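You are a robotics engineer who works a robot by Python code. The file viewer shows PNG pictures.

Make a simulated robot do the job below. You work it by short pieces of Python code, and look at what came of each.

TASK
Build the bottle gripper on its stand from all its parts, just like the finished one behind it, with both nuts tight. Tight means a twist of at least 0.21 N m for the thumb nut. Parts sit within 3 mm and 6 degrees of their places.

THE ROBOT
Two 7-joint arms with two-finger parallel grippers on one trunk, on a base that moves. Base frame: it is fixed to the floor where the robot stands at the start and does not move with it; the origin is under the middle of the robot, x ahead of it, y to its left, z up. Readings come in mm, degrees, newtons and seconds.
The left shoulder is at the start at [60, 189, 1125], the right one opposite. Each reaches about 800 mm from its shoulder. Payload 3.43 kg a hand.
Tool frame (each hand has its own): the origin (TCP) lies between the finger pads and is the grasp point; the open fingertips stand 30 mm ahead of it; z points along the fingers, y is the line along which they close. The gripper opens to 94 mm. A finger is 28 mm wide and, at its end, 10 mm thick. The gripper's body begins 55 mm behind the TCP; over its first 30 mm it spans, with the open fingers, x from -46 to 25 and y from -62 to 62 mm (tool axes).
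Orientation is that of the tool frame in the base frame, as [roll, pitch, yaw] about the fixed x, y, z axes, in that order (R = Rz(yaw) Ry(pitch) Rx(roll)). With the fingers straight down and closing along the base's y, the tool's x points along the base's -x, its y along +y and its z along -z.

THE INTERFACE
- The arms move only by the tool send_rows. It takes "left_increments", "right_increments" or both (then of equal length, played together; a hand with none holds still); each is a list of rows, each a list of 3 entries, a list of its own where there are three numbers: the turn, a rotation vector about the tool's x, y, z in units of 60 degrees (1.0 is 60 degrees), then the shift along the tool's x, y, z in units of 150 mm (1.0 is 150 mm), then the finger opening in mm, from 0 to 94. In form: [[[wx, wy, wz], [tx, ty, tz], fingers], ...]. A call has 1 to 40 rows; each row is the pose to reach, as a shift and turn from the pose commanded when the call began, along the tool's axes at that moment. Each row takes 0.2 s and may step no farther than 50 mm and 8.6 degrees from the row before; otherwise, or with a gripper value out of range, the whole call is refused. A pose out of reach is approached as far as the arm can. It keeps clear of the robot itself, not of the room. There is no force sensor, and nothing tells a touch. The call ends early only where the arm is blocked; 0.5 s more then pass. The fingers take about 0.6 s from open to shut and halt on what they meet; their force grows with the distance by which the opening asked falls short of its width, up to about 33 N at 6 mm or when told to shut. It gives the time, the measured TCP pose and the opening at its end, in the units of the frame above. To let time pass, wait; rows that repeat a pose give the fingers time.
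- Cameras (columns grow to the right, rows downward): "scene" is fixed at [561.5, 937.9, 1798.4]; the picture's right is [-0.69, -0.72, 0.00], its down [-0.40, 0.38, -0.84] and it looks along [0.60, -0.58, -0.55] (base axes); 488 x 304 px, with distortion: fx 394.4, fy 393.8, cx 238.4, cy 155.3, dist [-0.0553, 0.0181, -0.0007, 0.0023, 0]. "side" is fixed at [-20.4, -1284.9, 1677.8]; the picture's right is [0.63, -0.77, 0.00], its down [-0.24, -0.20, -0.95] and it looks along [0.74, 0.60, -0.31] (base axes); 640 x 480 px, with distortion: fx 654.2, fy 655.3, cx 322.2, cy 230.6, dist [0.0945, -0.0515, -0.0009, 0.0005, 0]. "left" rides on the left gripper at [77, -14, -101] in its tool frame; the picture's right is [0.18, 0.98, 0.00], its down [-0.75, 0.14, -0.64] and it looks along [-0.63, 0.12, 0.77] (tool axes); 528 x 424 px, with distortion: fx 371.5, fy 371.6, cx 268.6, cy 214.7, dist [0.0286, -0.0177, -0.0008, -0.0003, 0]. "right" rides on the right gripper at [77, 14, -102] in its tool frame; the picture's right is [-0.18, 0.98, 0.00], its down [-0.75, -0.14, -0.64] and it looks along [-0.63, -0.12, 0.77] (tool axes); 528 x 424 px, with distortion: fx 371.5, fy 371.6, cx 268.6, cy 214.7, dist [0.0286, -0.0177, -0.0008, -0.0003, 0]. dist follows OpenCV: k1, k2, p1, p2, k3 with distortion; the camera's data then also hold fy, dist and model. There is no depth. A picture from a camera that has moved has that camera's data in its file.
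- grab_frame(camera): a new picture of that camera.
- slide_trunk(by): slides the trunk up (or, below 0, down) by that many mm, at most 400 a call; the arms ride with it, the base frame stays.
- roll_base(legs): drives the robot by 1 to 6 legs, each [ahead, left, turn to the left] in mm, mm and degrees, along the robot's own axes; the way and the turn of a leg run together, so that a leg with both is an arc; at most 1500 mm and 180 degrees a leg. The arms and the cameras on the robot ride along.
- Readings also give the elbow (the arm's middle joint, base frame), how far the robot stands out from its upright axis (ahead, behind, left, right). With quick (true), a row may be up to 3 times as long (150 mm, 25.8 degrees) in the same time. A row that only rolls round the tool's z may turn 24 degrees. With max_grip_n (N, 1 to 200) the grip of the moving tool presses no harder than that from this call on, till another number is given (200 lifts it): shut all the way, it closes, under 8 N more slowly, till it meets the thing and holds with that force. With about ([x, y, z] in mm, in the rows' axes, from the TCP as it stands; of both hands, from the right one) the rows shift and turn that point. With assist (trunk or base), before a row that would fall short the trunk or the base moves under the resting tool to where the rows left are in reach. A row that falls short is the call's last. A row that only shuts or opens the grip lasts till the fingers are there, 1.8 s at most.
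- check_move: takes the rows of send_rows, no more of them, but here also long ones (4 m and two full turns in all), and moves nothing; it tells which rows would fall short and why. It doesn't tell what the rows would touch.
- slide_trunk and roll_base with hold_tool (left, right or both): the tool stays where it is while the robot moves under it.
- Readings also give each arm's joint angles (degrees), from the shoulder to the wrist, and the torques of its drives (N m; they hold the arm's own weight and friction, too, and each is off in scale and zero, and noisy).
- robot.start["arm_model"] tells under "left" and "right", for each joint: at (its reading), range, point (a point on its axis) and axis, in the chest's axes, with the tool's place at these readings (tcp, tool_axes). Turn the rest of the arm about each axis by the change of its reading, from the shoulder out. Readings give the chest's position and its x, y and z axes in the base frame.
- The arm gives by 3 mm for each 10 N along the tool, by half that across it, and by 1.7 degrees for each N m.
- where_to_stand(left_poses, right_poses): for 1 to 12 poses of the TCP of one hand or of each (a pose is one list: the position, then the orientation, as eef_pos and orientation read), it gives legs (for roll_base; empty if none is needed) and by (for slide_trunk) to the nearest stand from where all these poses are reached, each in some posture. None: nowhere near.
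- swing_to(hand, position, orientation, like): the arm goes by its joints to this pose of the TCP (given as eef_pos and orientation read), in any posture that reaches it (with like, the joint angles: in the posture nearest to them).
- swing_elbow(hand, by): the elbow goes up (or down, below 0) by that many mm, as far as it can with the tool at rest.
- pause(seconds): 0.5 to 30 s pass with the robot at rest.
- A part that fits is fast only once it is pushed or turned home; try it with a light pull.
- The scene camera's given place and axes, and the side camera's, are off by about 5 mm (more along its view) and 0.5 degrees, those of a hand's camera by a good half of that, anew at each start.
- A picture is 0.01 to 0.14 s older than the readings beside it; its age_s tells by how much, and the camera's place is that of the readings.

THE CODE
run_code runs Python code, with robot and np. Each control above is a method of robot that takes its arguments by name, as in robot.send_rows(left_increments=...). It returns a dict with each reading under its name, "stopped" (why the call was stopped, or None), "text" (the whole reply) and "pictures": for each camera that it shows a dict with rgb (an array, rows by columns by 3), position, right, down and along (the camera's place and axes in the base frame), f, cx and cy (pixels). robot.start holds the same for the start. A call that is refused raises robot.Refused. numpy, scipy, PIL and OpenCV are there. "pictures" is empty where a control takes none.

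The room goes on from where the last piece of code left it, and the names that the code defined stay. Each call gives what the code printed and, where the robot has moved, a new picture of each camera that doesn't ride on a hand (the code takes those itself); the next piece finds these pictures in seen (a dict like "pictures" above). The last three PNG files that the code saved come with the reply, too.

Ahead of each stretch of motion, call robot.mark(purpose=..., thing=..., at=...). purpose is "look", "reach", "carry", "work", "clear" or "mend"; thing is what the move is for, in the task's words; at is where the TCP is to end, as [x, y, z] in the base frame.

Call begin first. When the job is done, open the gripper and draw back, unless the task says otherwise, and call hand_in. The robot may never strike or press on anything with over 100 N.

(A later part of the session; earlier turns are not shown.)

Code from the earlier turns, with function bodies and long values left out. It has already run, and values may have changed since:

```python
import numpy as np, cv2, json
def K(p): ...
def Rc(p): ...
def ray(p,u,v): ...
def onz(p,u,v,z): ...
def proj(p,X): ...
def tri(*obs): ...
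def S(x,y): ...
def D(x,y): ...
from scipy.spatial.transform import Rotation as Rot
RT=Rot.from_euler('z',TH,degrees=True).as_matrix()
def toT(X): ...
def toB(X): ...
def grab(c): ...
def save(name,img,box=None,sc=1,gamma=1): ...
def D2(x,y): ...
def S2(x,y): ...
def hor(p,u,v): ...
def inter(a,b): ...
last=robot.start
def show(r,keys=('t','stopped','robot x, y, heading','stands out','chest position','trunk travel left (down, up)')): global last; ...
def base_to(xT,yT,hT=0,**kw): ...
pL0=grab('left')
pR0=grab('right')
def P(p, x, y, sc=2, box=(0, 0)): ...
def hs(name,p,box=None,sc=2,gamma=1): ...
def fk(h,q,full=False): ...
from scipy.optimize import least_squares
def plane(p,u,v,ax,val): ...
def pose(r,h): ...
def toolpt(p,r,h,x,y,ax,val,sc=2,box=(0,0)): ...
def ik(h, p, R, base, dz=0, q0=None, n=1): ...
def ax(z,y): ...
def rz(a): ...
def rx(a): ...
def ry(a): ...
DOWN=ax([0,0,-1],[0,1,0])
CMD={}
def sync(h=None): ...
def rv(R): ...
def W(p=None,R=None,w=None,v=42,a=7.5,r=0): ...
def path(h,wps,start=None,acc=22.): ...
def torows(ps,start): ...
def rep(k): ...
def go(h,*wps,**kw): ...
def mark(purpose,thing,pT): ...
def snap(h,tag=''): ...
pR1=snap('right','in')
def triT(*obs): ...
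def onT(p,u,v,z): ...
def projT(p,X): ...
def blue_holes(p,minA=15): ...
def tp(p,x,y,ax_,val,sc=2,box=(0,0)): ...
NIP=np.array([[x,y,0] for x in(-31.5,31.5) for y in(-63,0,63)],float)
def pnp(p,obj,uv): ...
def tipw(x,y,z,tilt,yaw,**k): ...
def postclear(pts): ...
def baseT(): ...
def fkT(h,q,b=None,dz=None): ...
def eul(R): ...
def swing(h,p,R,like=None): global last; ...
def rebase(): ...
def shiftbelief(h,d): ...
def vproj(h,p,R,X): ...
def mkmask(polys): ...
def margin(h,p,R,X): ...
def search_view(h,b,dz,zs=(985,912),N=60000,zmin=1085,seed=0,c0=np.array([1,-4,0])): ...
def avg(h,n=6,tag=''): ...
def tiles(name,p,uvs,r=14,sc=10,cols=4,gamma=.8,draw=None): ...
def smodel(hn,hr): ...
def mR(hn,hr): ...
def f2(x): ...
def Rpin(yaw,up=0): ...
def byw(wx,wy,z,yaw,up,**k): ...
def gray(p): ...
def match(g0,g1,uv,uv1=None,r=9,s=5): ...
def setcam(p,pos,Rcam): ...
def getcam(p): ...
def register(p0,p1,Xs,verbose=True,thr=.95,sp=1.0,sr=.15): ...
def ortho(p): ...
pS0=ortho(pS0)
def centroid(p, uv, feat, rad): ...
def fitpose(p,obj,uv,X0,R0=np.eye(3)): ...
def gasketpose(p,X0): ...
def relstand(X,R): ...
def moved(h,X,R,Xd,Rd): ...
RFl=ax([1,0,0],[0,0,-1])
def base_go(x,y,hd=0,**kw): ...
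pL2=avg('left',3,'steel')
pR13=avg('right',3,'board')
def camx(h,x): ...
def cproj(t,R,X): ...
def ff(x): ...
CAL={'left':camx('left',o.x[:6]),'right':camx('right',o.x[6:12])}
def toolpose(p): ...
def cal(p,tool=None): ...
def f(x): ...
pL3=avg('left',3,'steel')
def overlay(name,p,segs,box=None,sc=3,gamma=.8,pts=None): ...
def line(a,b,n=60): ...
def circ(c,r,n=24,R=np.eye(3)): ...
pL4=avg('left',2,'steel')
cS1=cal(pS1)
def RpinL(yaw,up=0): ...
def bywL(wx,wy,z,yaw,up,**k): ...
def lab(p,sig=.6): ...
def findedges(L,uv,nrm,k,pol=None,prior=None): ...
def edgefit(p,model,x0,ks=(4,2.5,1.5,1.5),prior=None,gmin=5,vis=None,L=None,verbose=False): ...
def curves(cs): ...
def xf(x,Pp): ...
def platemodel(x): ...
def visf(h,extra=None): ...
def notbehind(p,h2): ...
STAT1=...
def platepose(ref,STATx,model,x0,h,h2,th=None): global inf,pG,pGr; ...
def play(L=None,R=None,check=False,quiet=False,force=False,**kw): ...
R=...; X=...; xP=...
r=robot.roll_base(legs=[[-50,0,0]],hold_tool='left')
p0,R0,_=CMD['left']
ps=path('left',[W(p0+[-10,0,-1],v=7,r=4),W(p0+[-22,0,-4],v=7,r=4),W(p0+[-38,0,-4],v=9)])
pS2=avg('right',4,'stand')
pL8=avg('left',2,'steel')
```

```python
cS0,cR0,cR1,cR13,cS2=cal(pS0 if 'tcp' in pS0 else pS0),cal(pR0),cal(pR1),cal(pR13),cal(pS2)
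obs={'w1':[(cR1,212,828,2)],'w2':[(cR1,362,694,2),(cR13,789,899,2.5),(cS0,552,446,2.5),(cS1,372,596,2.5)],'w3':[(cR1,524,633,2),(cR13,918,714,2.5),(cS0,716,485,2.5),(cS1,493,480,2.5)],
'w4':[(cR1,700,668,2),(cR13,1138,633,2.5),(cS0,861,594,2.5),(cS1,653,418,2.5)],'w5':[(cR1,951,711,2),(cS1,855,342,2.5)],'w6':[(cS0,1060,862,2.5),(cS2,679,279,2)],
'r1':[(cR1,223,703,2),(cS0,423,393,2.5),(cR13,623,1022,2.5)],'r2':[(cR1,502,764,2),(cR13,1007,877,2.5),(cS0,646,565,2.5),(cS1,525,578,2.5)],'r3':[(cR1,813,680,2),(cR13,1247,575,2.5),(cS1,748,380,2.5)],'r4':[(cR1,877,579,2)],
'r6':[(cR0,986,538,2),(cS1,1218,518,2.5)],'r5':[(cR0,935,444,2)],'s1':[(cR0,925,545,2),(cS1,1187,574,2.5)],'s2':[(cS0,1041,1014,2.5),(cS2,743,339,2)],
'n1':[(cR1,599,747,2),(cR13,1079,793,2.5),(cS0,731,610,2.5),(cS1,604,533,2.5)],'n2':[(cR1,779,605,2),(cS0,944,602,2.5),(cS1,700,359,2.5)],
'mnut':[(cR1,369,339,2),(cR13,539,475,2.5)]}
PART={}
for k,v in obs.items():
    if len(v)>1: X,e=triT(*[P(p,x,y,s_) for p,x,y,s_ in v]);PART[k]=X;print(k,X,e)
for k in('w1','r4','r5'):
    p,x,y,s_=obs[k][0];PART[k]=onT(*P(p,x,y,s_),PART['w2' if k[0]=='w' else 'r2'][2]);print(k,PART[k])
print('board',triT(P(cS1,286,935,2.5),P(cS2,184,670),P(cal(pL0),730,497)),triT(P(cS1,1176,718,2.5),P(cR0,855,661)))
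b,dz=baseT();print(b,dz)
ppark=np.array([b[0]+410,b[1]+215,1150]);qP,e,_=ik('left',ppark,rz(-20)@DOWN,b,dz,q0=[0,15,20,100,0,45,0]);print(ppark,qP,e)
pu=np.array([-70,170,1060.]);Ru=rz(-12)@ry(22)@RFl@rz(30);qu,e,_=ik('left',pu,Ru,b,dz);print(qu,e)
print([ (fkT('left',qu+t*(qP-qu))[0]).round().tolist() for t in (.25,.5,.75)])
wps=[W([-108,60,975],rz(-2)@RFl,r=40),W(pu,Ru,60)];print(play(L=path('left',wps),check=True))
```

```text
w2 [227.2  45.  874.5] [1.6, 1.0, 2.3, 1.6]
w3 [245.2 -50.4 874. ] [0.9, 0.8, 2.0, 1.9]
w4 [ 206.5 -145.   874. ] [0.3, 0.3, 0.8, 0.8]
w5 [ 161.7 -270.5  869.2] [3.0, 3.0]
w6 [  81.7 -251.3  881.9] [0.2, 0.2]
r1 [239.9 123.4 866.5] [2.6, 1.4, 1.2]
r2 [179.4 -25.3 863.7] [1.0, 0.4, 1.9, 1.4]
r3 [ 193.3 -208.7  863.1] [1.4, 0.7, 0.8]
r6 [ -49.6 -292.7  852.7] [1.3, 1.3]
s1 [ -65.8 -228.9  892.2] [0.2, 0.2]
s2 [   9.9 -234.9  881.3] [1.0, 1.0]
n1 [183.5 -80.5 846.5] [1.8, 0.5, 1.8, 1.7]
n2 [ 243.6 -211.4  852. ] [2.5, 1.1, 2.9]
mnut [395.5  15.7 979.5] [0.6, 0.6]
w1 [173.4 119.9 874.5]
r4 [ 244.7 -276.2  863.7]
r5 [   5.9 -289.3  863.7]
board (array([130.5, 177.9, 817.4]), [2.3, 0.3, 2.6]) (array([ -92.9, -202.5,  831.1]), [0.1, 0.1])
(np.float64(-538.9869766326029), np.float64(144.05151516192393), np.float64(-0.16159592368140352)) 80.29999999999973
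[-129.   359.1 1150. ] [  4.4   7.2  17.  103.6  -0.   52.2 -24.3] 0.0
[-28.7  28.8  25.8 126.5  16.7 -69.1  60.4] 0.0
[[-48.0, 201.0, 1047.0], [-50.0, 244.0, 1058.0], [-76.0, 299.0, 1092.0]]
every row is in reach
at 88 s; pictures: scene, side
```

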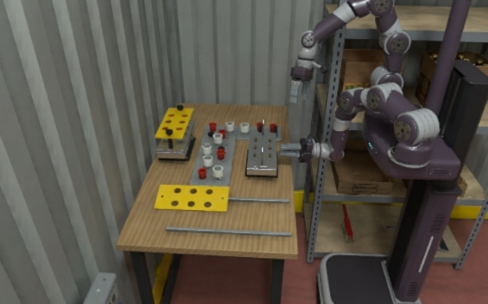

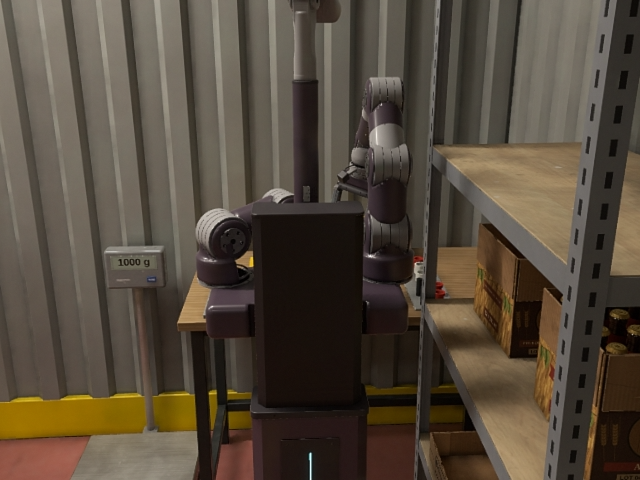

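```python
mark('clear','steel plate',ppark)
go('left',W([-108,60,975],rz(-2)@RFl,r=40),W(pu,Ru,94))
swing('left',ppark,rz(-20)@DOWN,qP)
mark('reach','white cup',[227,45,885])
r=robot.slide_trunk(by=float(1135-last['chest position'][2]));show(r)
r=base_go(-314,124)
pR14=avg('right',3,'board');hs('a.png',pR14,None,2.5,.8)
```

```text
left t 90.7 at [ -71.3  168.9 1059.5] err [-1.3 -1.1 -0.5] rot err [0.29, -0.04, -0.25] w 93.5 q [-29.1, 25.4, 31.1, 123.4, 17.1, -68.0, 59.7] tq [-0.32, -9.58, -7.78, -1.18, 0.01, -1.68, 0.02] chest z 1203.7
None
left t 93.5 at [-129.5  359.2 1149.8] err [-0.5  0.1 -0.2] rot err [-0.16, -0.15, -0.0] w 93.5 q [4.4, 12.6, 4.9, 110.6, 0.3, 51.8, -24.4] tq [0.17, -9.32, -8.36, -2.58, -0.04, -0.38, -0.01] chest z 1198.8
t 94.9; stopped None; robot x, y, heading [1027.0, -379.5, 41.9]; stands out [459.0, 263.0, 278.0, 264.0]; chest position [1028.8, -379.5, 1133.6]; trunk travel left (down, up) [-706.0, 284.0]; 
left T [-128.   359.5 1086.9] [-179.9, 0.3, -157.6] w 93.5 q [4.4, 12.5, 4.7, 110.4, 0.3, 52.1, -24.3]
right T [-140.4    3.2 1098.4] [167.5, 0.0, -165.9] w 94.0 q [-1.7, 0.2, 17.1, 109.3, 14.6, 48.1, 20.6]
t 97.2; stopped None; robot x, y, heading [1212.0, -241.1, 42.5]; stands out [459.0, 259.0, 278.0, 264.0]; chest position [1214.2, -242.0, 1133.3]; trunk travel left (down, up) [-706.0, 284.0]; 
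left T [  97.   340.8 1085.8] [-179.8, 0.1, -157.1] w 93.5 q [4.4, 12.5, 4.7, 110.4, 0.2, 52.3, -24.3]
right T [  88.7  -14.3 1100.5] [167.5, 0.1, -165.6] w 94.0 q [-1.7, 0.1, 17.1, 109.4, 14.6, 48.1, 20.6]
base T [-311.6  125.2    0. ]
at 97 s; pictures: scene, side, a.png
```

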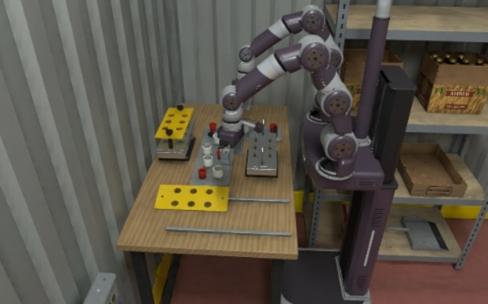

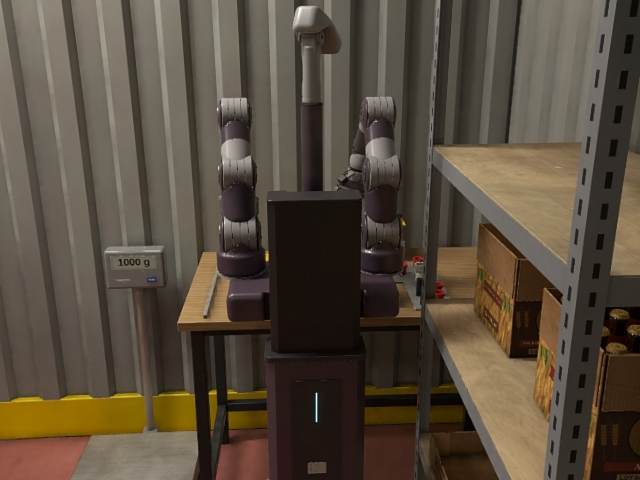

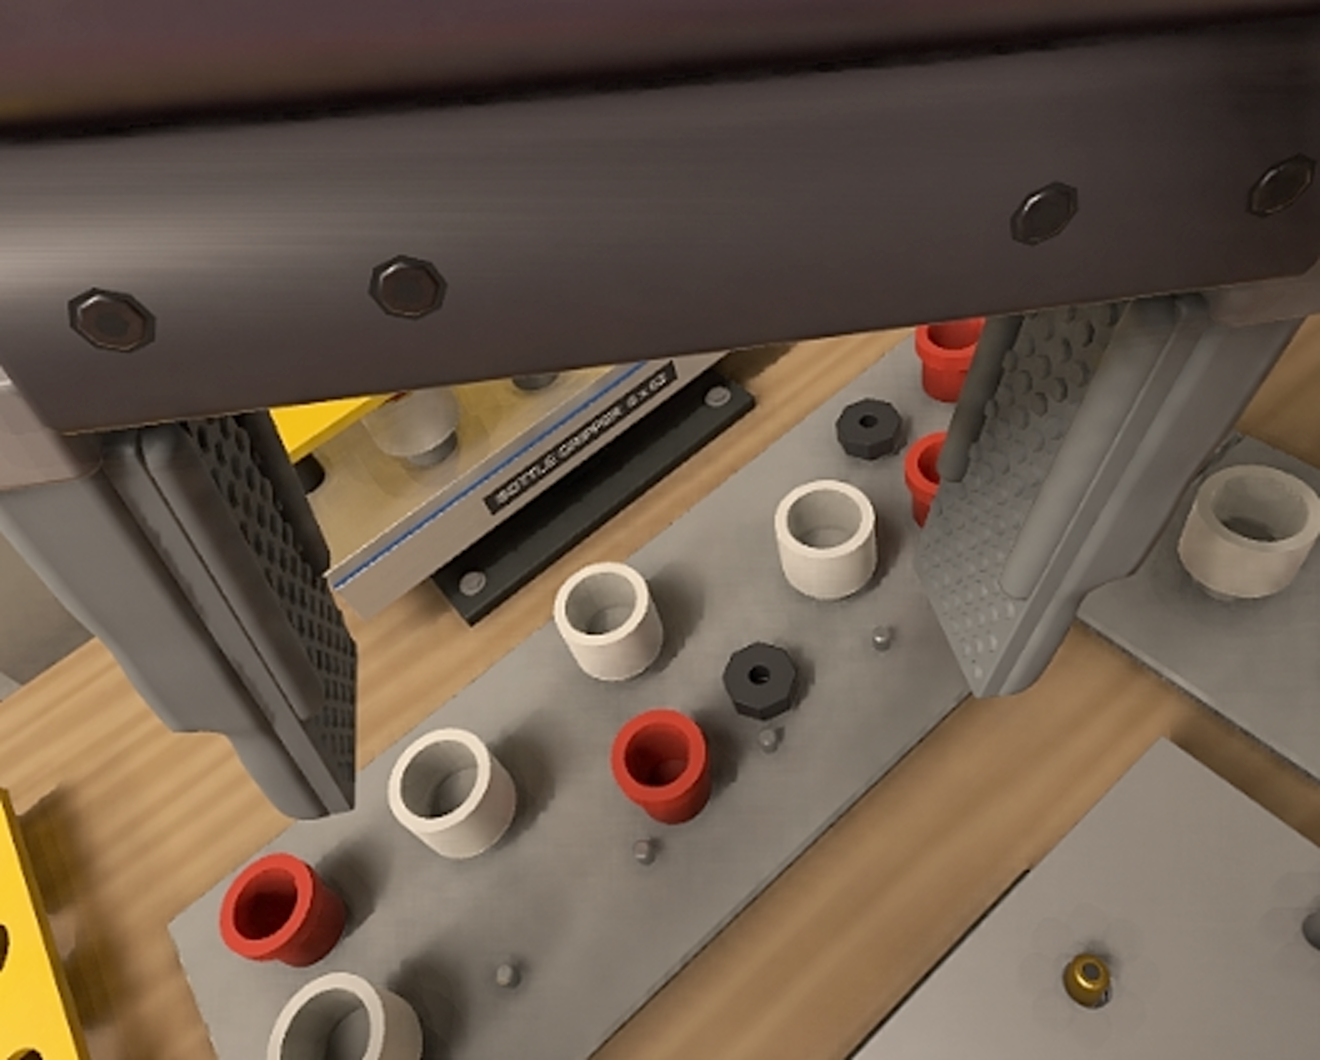

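```python
def ringmodel(ro=None,ri=None,n=48):
    def m(x):
        cs=[('c',np.zeros(3),x[3],n),('c',np.zeros(3),x[4],n)]
        A,B=curves(cs);pol=np.r_[np.ones(n),-np.ones(n)]
        return A+x[:3],B+x[:3]
    return m
def vis_w(h,w):
    # finger and body outlines for the opening w
    t,Rn=CAL[h];m=np.zeros((424,528),np.uint8)
    for sg in(1,-1):
        for c in([[x,sg*(w/2+y),z] for x in(-14,14) for y in(0,10) for z in(0,30)],[[x,sg*(w/2+y),z] for x in(-14.5,14.5) for y in(-2.5,15) for z in(-50,1)],[[x,sg*(w/2+y),z] for x in(-14,14) for y in(-2.5,5) for z in(-50,6)]):
            cv2.fillConvexPoly(m,cv2.convexHull(np.round(cproj(t,Rn,np.array(c,float))).astype(np.int32)),1)
    body=np.array([(0,345),(1056,215),(1056,0),(0,0)] if h=='right' else [(0,205),(1056,328),(1056,0),(0,0)])/2
    cv2.fillPoly(m,[np.round([527,423]-body).astype(np.int32)],1)
    d=cv2.distanceTransform(1-m,cv2.DIST_L2,3)
    def v(uv):
        i=np.clip(uv.round().astype(int),0,[527,423]);return d[i[:,1],i[:,0]]>3
    return v
def ringfit(p,X0,ro,ri,ks=(6,4,2.5,1.5),pz=3,pr=.02,L=None,vis=None,verbose=False):
    x,inf=edgefit(p,ringmodel(),[*X0,ro,ri],ks=ks,prior=np.array([20,20,pz,pr,pr]),vis=vis or vis_w(p['h'],p['w']),L=L,verbose=verbose);return x,inf
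cR14=cal(pR14);L=lab(cR14);pts=[]
for k,(x,y) in dict(w2=(440,779),w3=(603,603),w4=(825,517),r1=(268,905),r2=(659,753)).items():
    X0=onT(*P(cR14,x,y,2.5),874 if k[0]=='w' else 864)
    x,inf=ringfit(cR14,X0,*((20.5,16) if k[0]=='w' else (18,13)),ks=(3,2,1.5,1.5),pz=.05,pr=2,L=L);print(k,x.round(2).tolist(),inf['n'],round(inf['med'],2));pts+=list(inf['uv']);PART[k]=x[:3]
CMD['right']=(*cR14['tool'],94.)
mark('reach','white cup',[*PART['w2'][:2],883])
go('right',W([*PART['w2'][:2],960],DOWN,62,r=25),W([*PART['w2'][:2],918],v=20))
pH=avg('right',3,'cup hover');cH=cal(pH);print(cH['tool'][0]-CMD['right'][0])
x,inf=ringfit(cH,PART['w2'],20.5,16,pz=.05,pr=2,verbose=True);print(x.round(2).tolist())
overlay('a.png',cH,[circ(x[:3],x[3],48),circ(x[:3],x[4],48)],sc=3)
```

```text
w2 [228.22, 46.56, 874.0, 21.01, 16.04] 96 0.06
w3 [245.6, -48.6, 874.0, 21.0, 16.01] 95 0.06
w4 [207.21, -144.58, 874.0, 21.08, 16.1] 96 0.06
r1 [240.39, 125.59, 864.0, 18.84, 13.26] 96 0.08
r2 [179.39, -24.41, 864.0, 18.92, 13.28] 96 0.07
right t 99.9 at [227.8  47.8 915.9] err [-0.4  1.3 -2.1] rot err [0.2, 0.3, -0.3] w 61.8 q [-12.7, 46.4, 16.2, 71.4, 0.3, 46.2, 13.1] tq [-0.45, -16.21, -9.65, -3.75, 0.0, -0.01, -0.02] chest z 1133.7
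[ 0.   1.3 -2.7]
edges 92 of 96 med res 0.11 inl 91
[229.3, 47.54, 874.0, 20.98, 16.14]
at 100 s; pictures: scene, side, a.png
```

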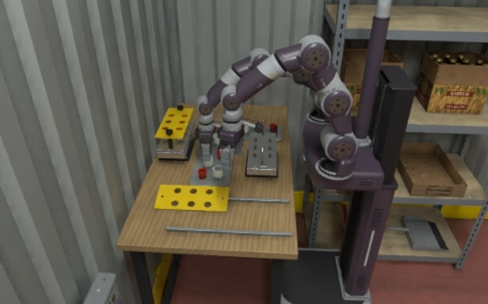

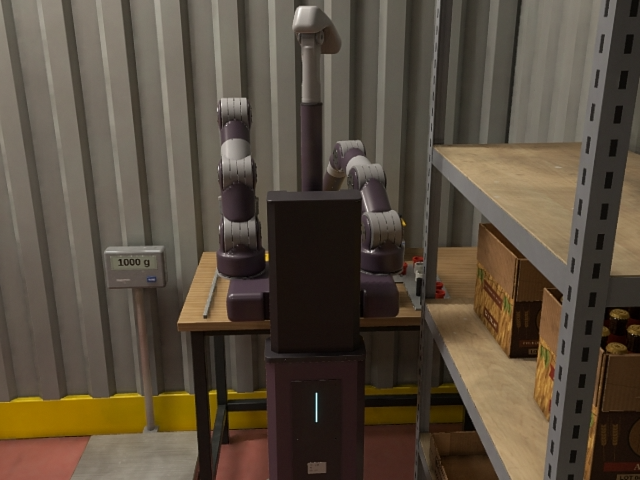

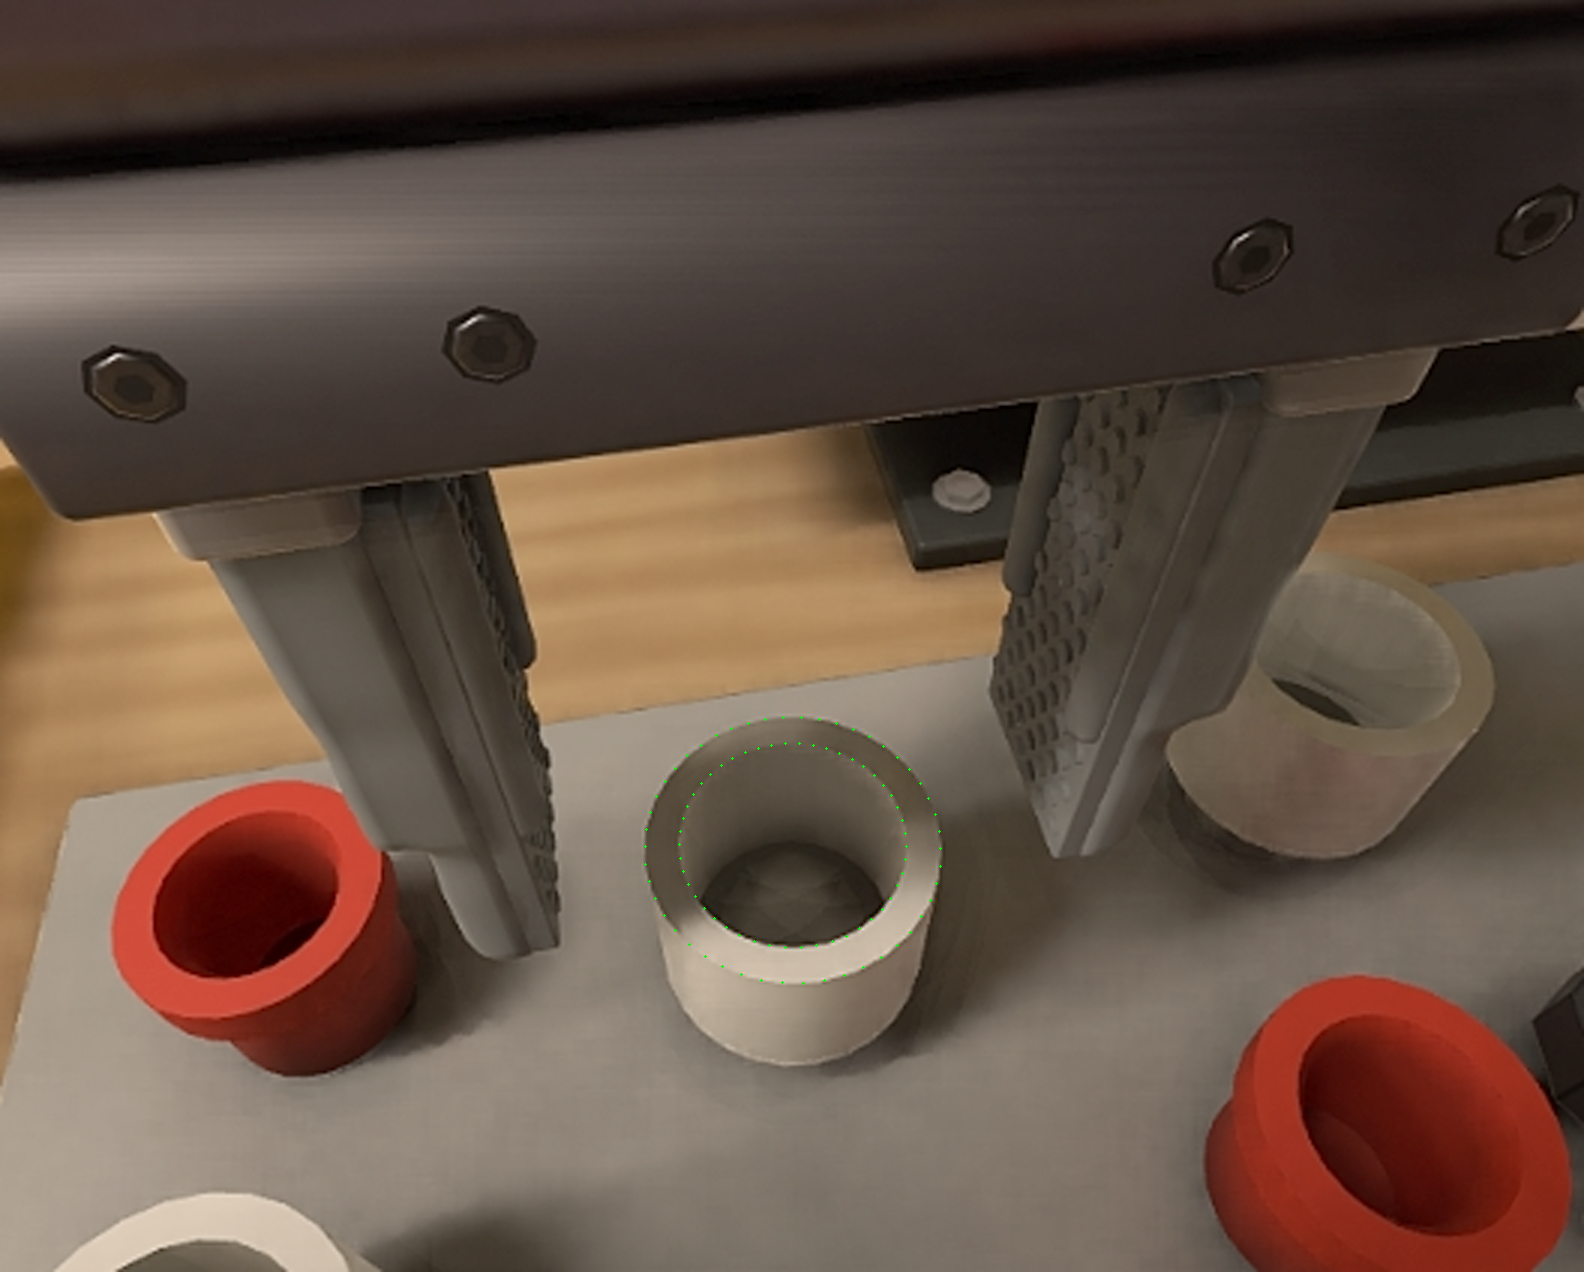

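```python
def blend(h,c,g=.4):
    p,R=c['tool'];p0,R0,w=CMD[h];Rn=Rot.from_rotvec(g*rv(R@R0.T)).as_matrix()@R0
    print('  blend',np.round(p-p0,1).tolist(),np.round(np.degrees(rv(R@R0.T)),2).tolist())
    CMD[h]=(p.copy(),Rn,w)
    return cal(c,(p,Rn))
def look(h,tag='',n=3,g=.4):
    return blend(h,cal(avg(h,n,tag)),g)
cH=blend('right',cH,.6)
x,inf=ringfit(cH,PART['w2'],21,16.05,pz=1.5,verbose=True);print(x.round(2).tolist())
def grip(h,wps,**kw):
    ps=path(h,wps);p,R,_=ps[-1];return play(**{h[0].upper():ps+[(p,R,0.)]},**kw)
grip('right',[W(x[:3]+[0,0,9],DOWN,56,v=15)])
cG=cal(avg('right',3,'cup held'))
def intool(c,X): return c['tool'][1].T@(np.array(X)-c['tool'][0])
x,inf=ringfit(cG,x[:3],21,16.05,pz=3,verbose=True);print(x.round(2).tolist(),intool(cG,x[:3]).round(2).tolist())
overlay('a.png',cG,[circ(x[:3],x[3],48),circ(x[:3],x[4],48)],sc=3)
```

```text
blend [0.0, 1.3, -2.7] [0.16, 0.31, -0.23]
edges 92 of 96 med res 0.12 inl 91
[229.38, 47.5, 874.04, 21.0, 16.14]
right t 101.9 at [230.8  47.  885.2] err [ 1.4 -0.5  2.2] rot err [-0.0, 0.2, 0.2] w 39.9 q [-12.8, 50.1, 17.2, 69.6, 0.1, 43.2, 12.8] tq [-0.42, -16.29, -9.71, -3.8, 0.02, -0.02, -0.04] chest z 1133.7
edges 63 of 96 med res 0.11 inl 63
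[230.68, 47.76, 875.31, 21.0, 16.15] [0.04, 0.18, 10.03]
at 102 s; pictures: scene, side, a.png
```

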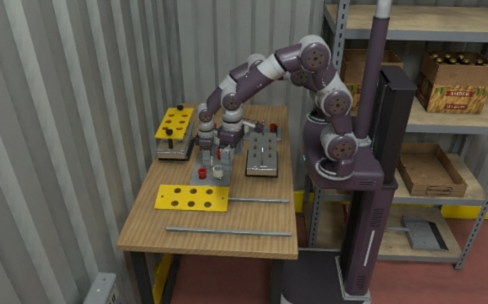

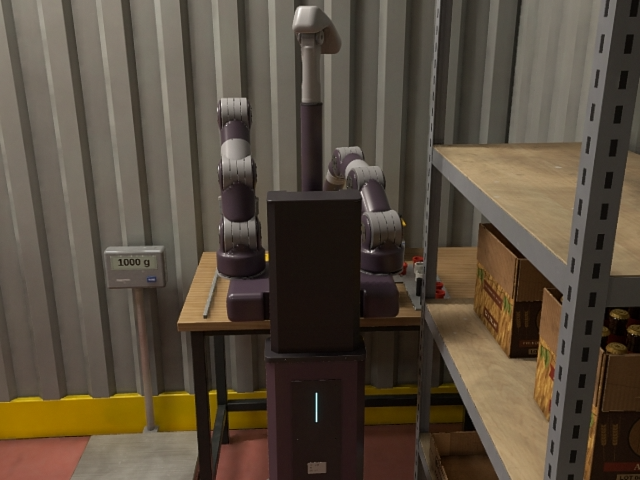

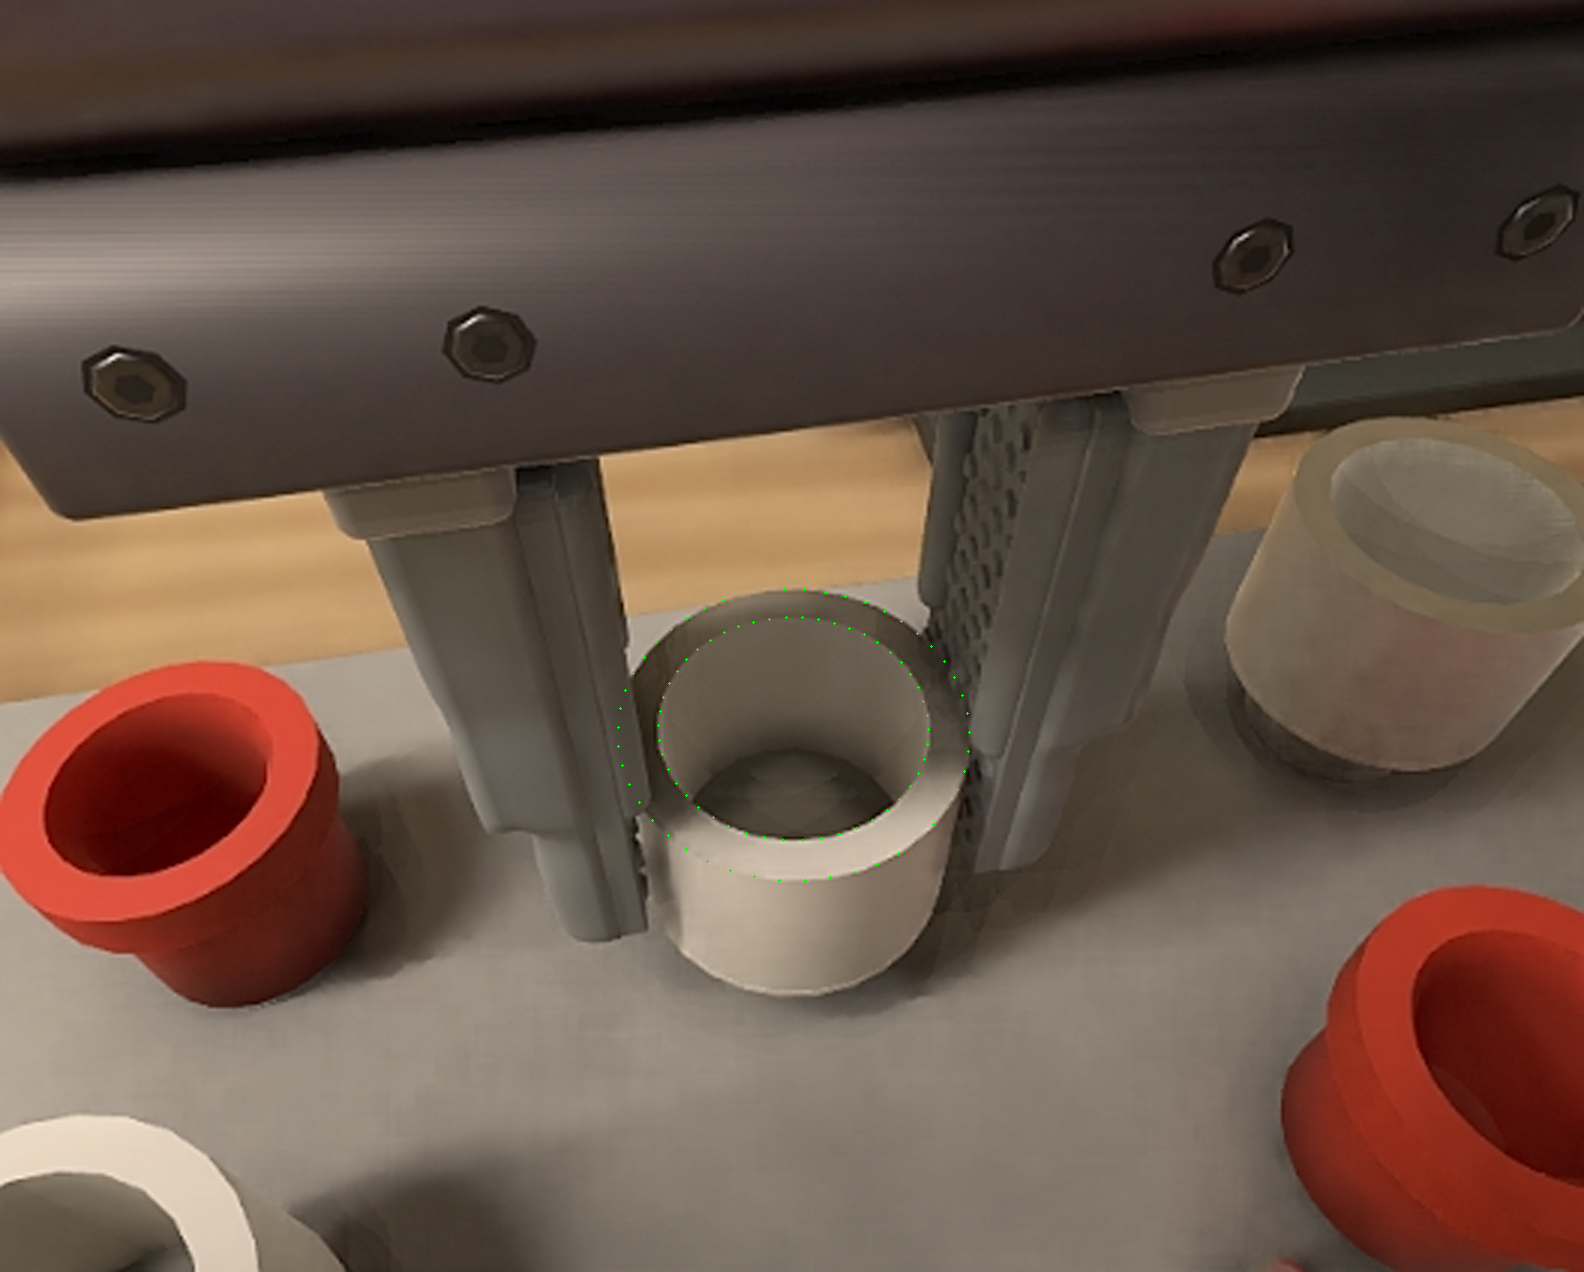

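```python
print('board corner',triT(P(cH,76,800,3),P(cR14,169,924,2.5)))
ST=np.array([-3.,-1.5,888.])
def nip(i): return ST+NIP[i]
mark('carry','white cup',nip(5)+[0,0,67])
p0=CMD['right'][0]
go('right',W(p0+[0,0,70],v=30,r=35),W(nip(5)+[32,0,102],DOWN))
cV=look('right','cup over')
x,inf=ringfit(cV,cV['tool'][0]+[0,0,-10],21,16.1,pz=3,verbose=True);print(intool(cV,x[:3]).round(2).tolist())
overlay('a.png',cV,[circ(x[:3],x[3],48)]+[circ(nip(i)+[0,0,26],2,12) for i in range(6)],sc=3)
```

```text
board corner (array([287.6, 175.4, 827.6]), [0.7, 0.7])
right t 104.0 at [ 61.2  61.4 990.4] err [ 0.7 -0.1  0.4] rot err [-0.1, 0.1, 0.3] w 39.9 q [-21.6, 10.2, 26.1, 108.2, 0.0, 35.4, 21.7] tq [-0.84, -9.31, -7.89, -3.53, -0.1, -0.06, 0.03] chest z 1133.7
  blend [1.4, 0.0, 0.3] [0.0, 0.1, 0.29]
edges 64 of 96 med res 0.09 inl 62
[0.18, 0.19, 9.83]
at 104 s; pictures: scene, side, a.png
```

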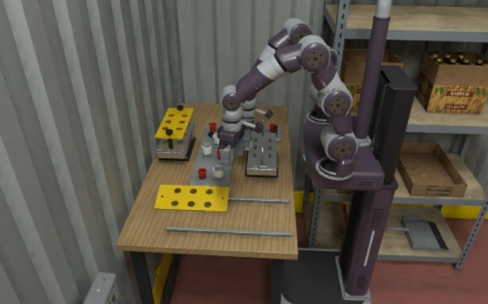

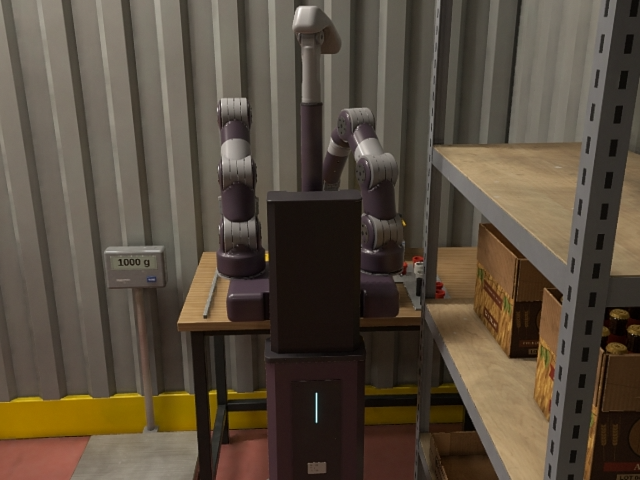

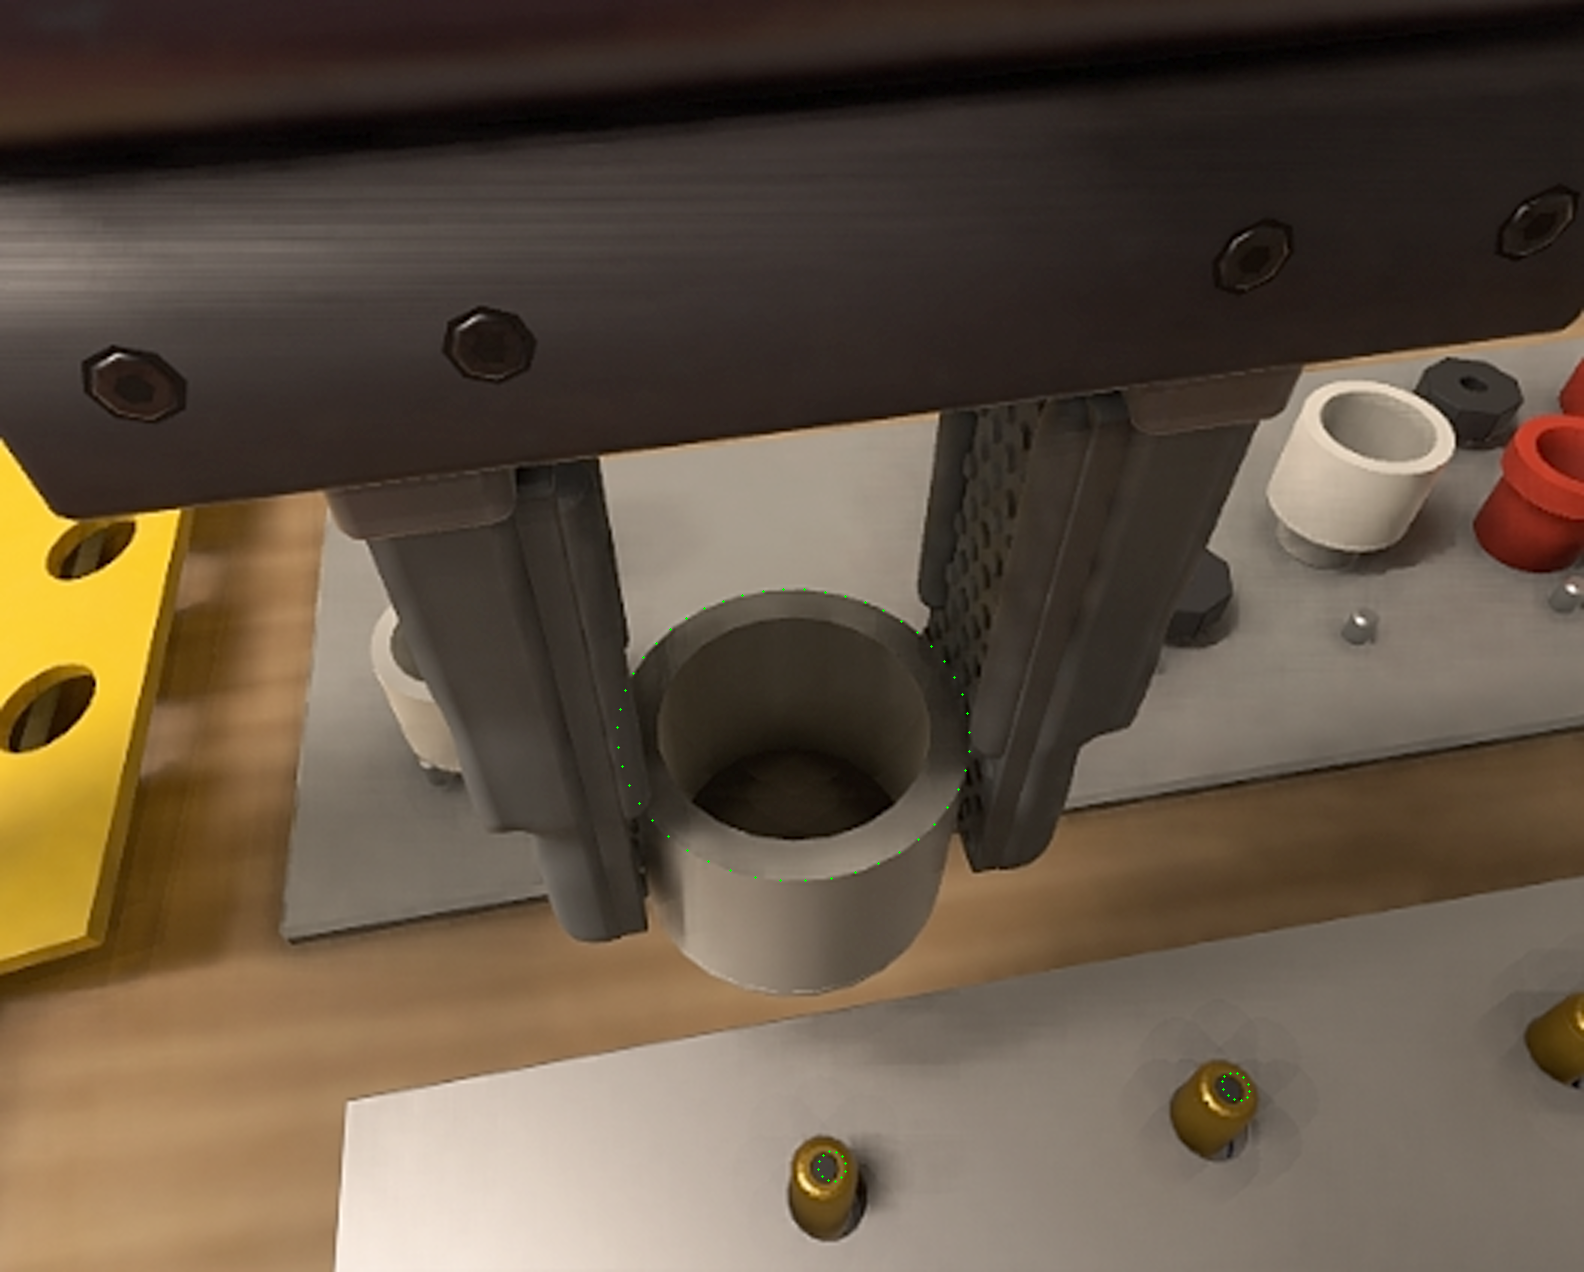

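```python
def nipcentre(p,uv):
    im=p['rgb'].astype(np.float32);sat=(im[...,0]-im[...,2])/(im[...,0]+im[...,2]+10)
    r=12;u0,v0=int(round(uv[0])),int(round(uv[1]))
    if not(r<=u0<528-r and r<=v0<424-r): return None
    F=cv2.resize(sat[v0-r:v0+r+1,u0-r:u0+r+1],None,fx=8,fy=8,interpolation=cv2.INTER_CUBIC)
    best=None
    for thr in(.22,.26,.3,.18,.34):
        n,l,st,c=cv2.connectedComponentsWithStats((F<thr).astype(np.uint8))
        for i in range(1,n):
            x,y,w_,h_,a=st[i]
            if x>0 and y>0 and x+w_<F.shape[1] and y+h_<F.shape[0] and 8<a/64<110 and a/(w_*h_)>.65:
                d=np.linalg.norm(c[i]-F.shape[0]/2)
                if best is None or d<best[0]: best=(d,c[i])
        if best: break
    return None if best is None else np.array([u0-r,v0-r])+(best[1]+.5)/8-.5
def standfit(c,idx,pz=.7):
    vis=vis_w(c['h'],c['w']);ob=[];uv=[]
    for i in idx:
        g=projT(c,nip(i)+[0,0,26])
        if vis(g)[0]:
            a=nipcentre(c,g[0])
            if a is not None: ob.append(i);uv.append(a)
    uv=np.array(uv);o=least_squares(lambda d:np.r_[(projT(c,ST+NIP[ob]+[0,0,26]+d)-uv).ravel()/.3,d[2]/pz],np.zeros(3))
    print('nipples',ob,'offset',np.round(o.x,2).tolist(),'res',np.round(abs(o.fun[:-1]).max()*.3,2));return o.x,uv
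d,uv=standfit(cV,[3,4,5]);tiles('b.png',cV,uv,r=14,sc=10,cols=2)
held=intool(cV,x[:3])
def tcpfor(X,held,R=DOWN): return np.array(X)-R@held
rim=nip(5)+d+[0,0,9+47.5]
go('right',W(tcpfor(rim+[0,0,27],held),DOWN,r=6,v=20),W(tcpfor(rim+[0,0,-1.5],held),v=6))
cI=cal(avg('right',3,'cup in'))
x,inf=ringfit(cI,cI['tool'][0]+[0,0,-10],21,16.1,pz=3,verbose=True);print(x[:3],intool(cI,x[:3]).round(2).tolist(),cI['tool'][0]-CMD['right'][0])
hs('a.png',cI,None,2.5,.7)
```

```text
nipples [4, 5] offset [-0.1, 1.19, -0.01] res 0.23
right t 105.7 at [ 29.1  62.  957.7] err [ 0.5 -0.5  4.9] rot err [0.0, 0.0, 0.3] w 40.2 q [-24.1, 9.3, 30.8, 113.2, 0.0, 26.7, 24.0] tq [-2.04, -3.92, -2.51, 0.89, 0.43, 0.7, 0.1] chest z 1134.7
edges 61 of 96 med res 0.11 inl 61
[ 29.1  62.5 948.3] [0.33, 0.23, 9.31] [ 0.8 -0.2  4.8]
at 106 s; pictures: scene, side, b.png, a.png
```

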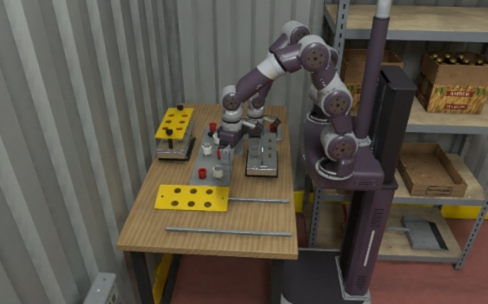

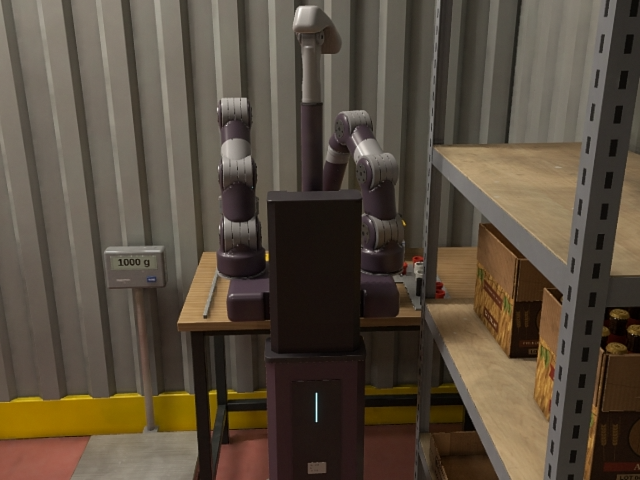

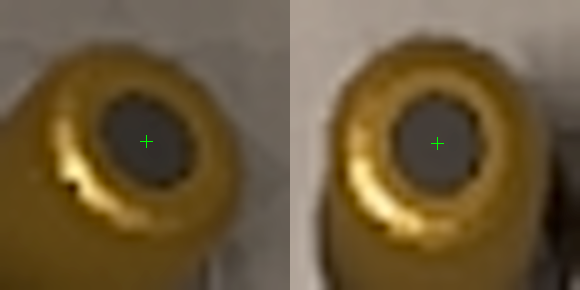

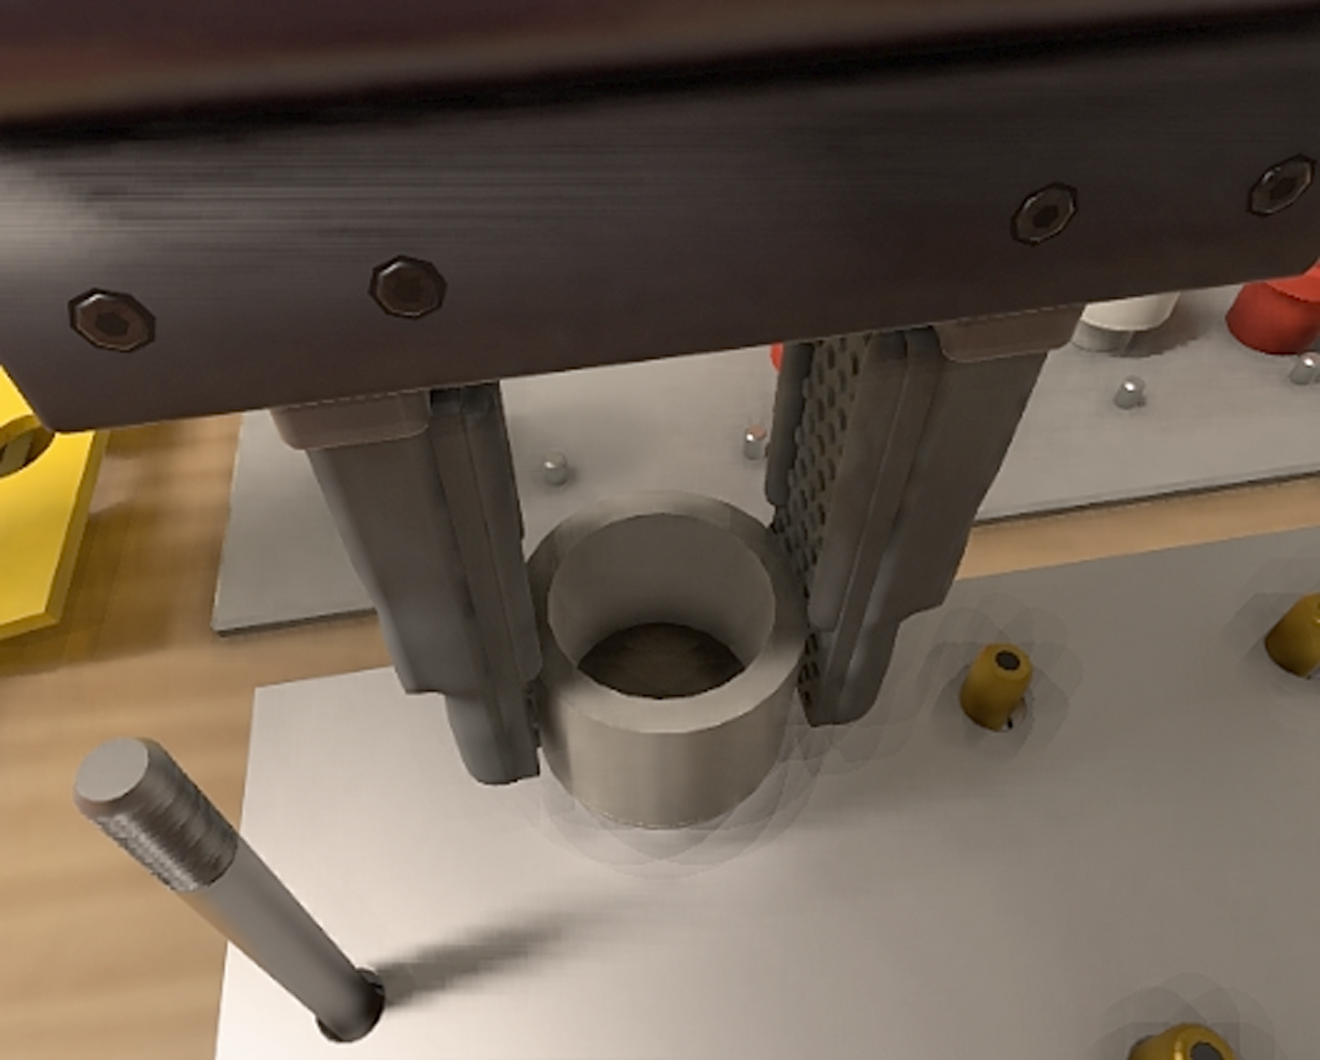

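```python
c2,c3,c4=cal(pL2),cal(pL3),cal(pL4)
def Z(x,y): return P(c2,x,y,9,(255,265))
def vline(obs,xy):
    o,d=ray(*obs);o=toT(o);d=d@RT;t=((np.array(xy)-o[:2])@d[:2])/(d[:2]@d[:2]);q=o+t*d;return round(q[2],1),round(float(np.linalg.norm(q[:2]-xy)),1)
ob=np.array([[-60,138,0],[60,138,0],[-60,-138,0],[-60,138,-26],[60,138,-26]],float)
uv=np.array([Z(437,655)[1:],Z(499,84)[1:],Z(566,1118)[1:],Z(278,637)[1:],Z(360,80)[1:]])
o=least_squares(lambda x:(projT(c2,ob*[1,1,x[3]/26]+x[:3])-uv).ravel(),[395,-102,888,26]);print(o.x,o.fun);MC=o.x[:3]
for n,(x,y) in dict(blk=(437,655),gask=(459,657),steel=(503,660),yb=(838,700),yt=(868,702)).items(): print(n,vline(Z(x,y),MC[:2]+[-60,138])[0]-MC[2])
cam=toT(c2['position'])
def near(xy,r):
    d=cam[:2]-xy;return xy+d/np.linalg.norm(d)*r
cup=MC[:2]+[-31.5,63]
for n,(x,y,r) in dict(stemb=(549,675,14),bodyb=(629,690,21),rim=(800,700,21)).items(): print(n,np.array(vline(Z(x,y),near(cup,r)))-[MC[2],0])
rod=MC[:2]+[0,118]
for n,(x,y,r) in dict(spb=(540,405,9),hubb=(886,430,8),headb=(928,435,16),top=(991,435,16)).items(): print(n,np.array(vline(Z(x,y),near(rod,r)))-[MC[2],0])
# steel top and rod tip in the last picture
print('rod tip',vline(P(cI,112,770,2.5),ST[:2]+d[:2]+[0,118]),'rod foot',vline(P(cI,351,1004,2.5),ST[:2]+d[:2]+[0,118]))
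print(standfit(cI,[3,4,2],pz=5)[0])
hs('a.png',pL4,(330,240,460,400),8,.7)
```

```text
[ 393.7 -108.2  887.7   28.9] [ 0.3 -0.2  0.3 -0.1 -0.7  0.5 -0.2 -0.4  0.3  0.3]
blk 0.4494870995430347
gask 4.449487099543035
steel 12.449487099543035
yb 71.64948709954297
yt 76.74948709954299
stemb [12.9  0.5]
bodyb [29.4  1.7]
rim [62.1  0.3]
spb [13.2  0.1]
hubb [78.4  0.7]
headb [86.3  0.4]
top [97.5  1.3]
rod tip (np.float64(981.5), 0.2) rod foot (np.float64(896.8), 0.7)
nipples [4] offset [0.09, 0.63, -0.0] res 0.0
[ 0.1  0.6 -0. ]
at 106 s; pictures: a.png
```

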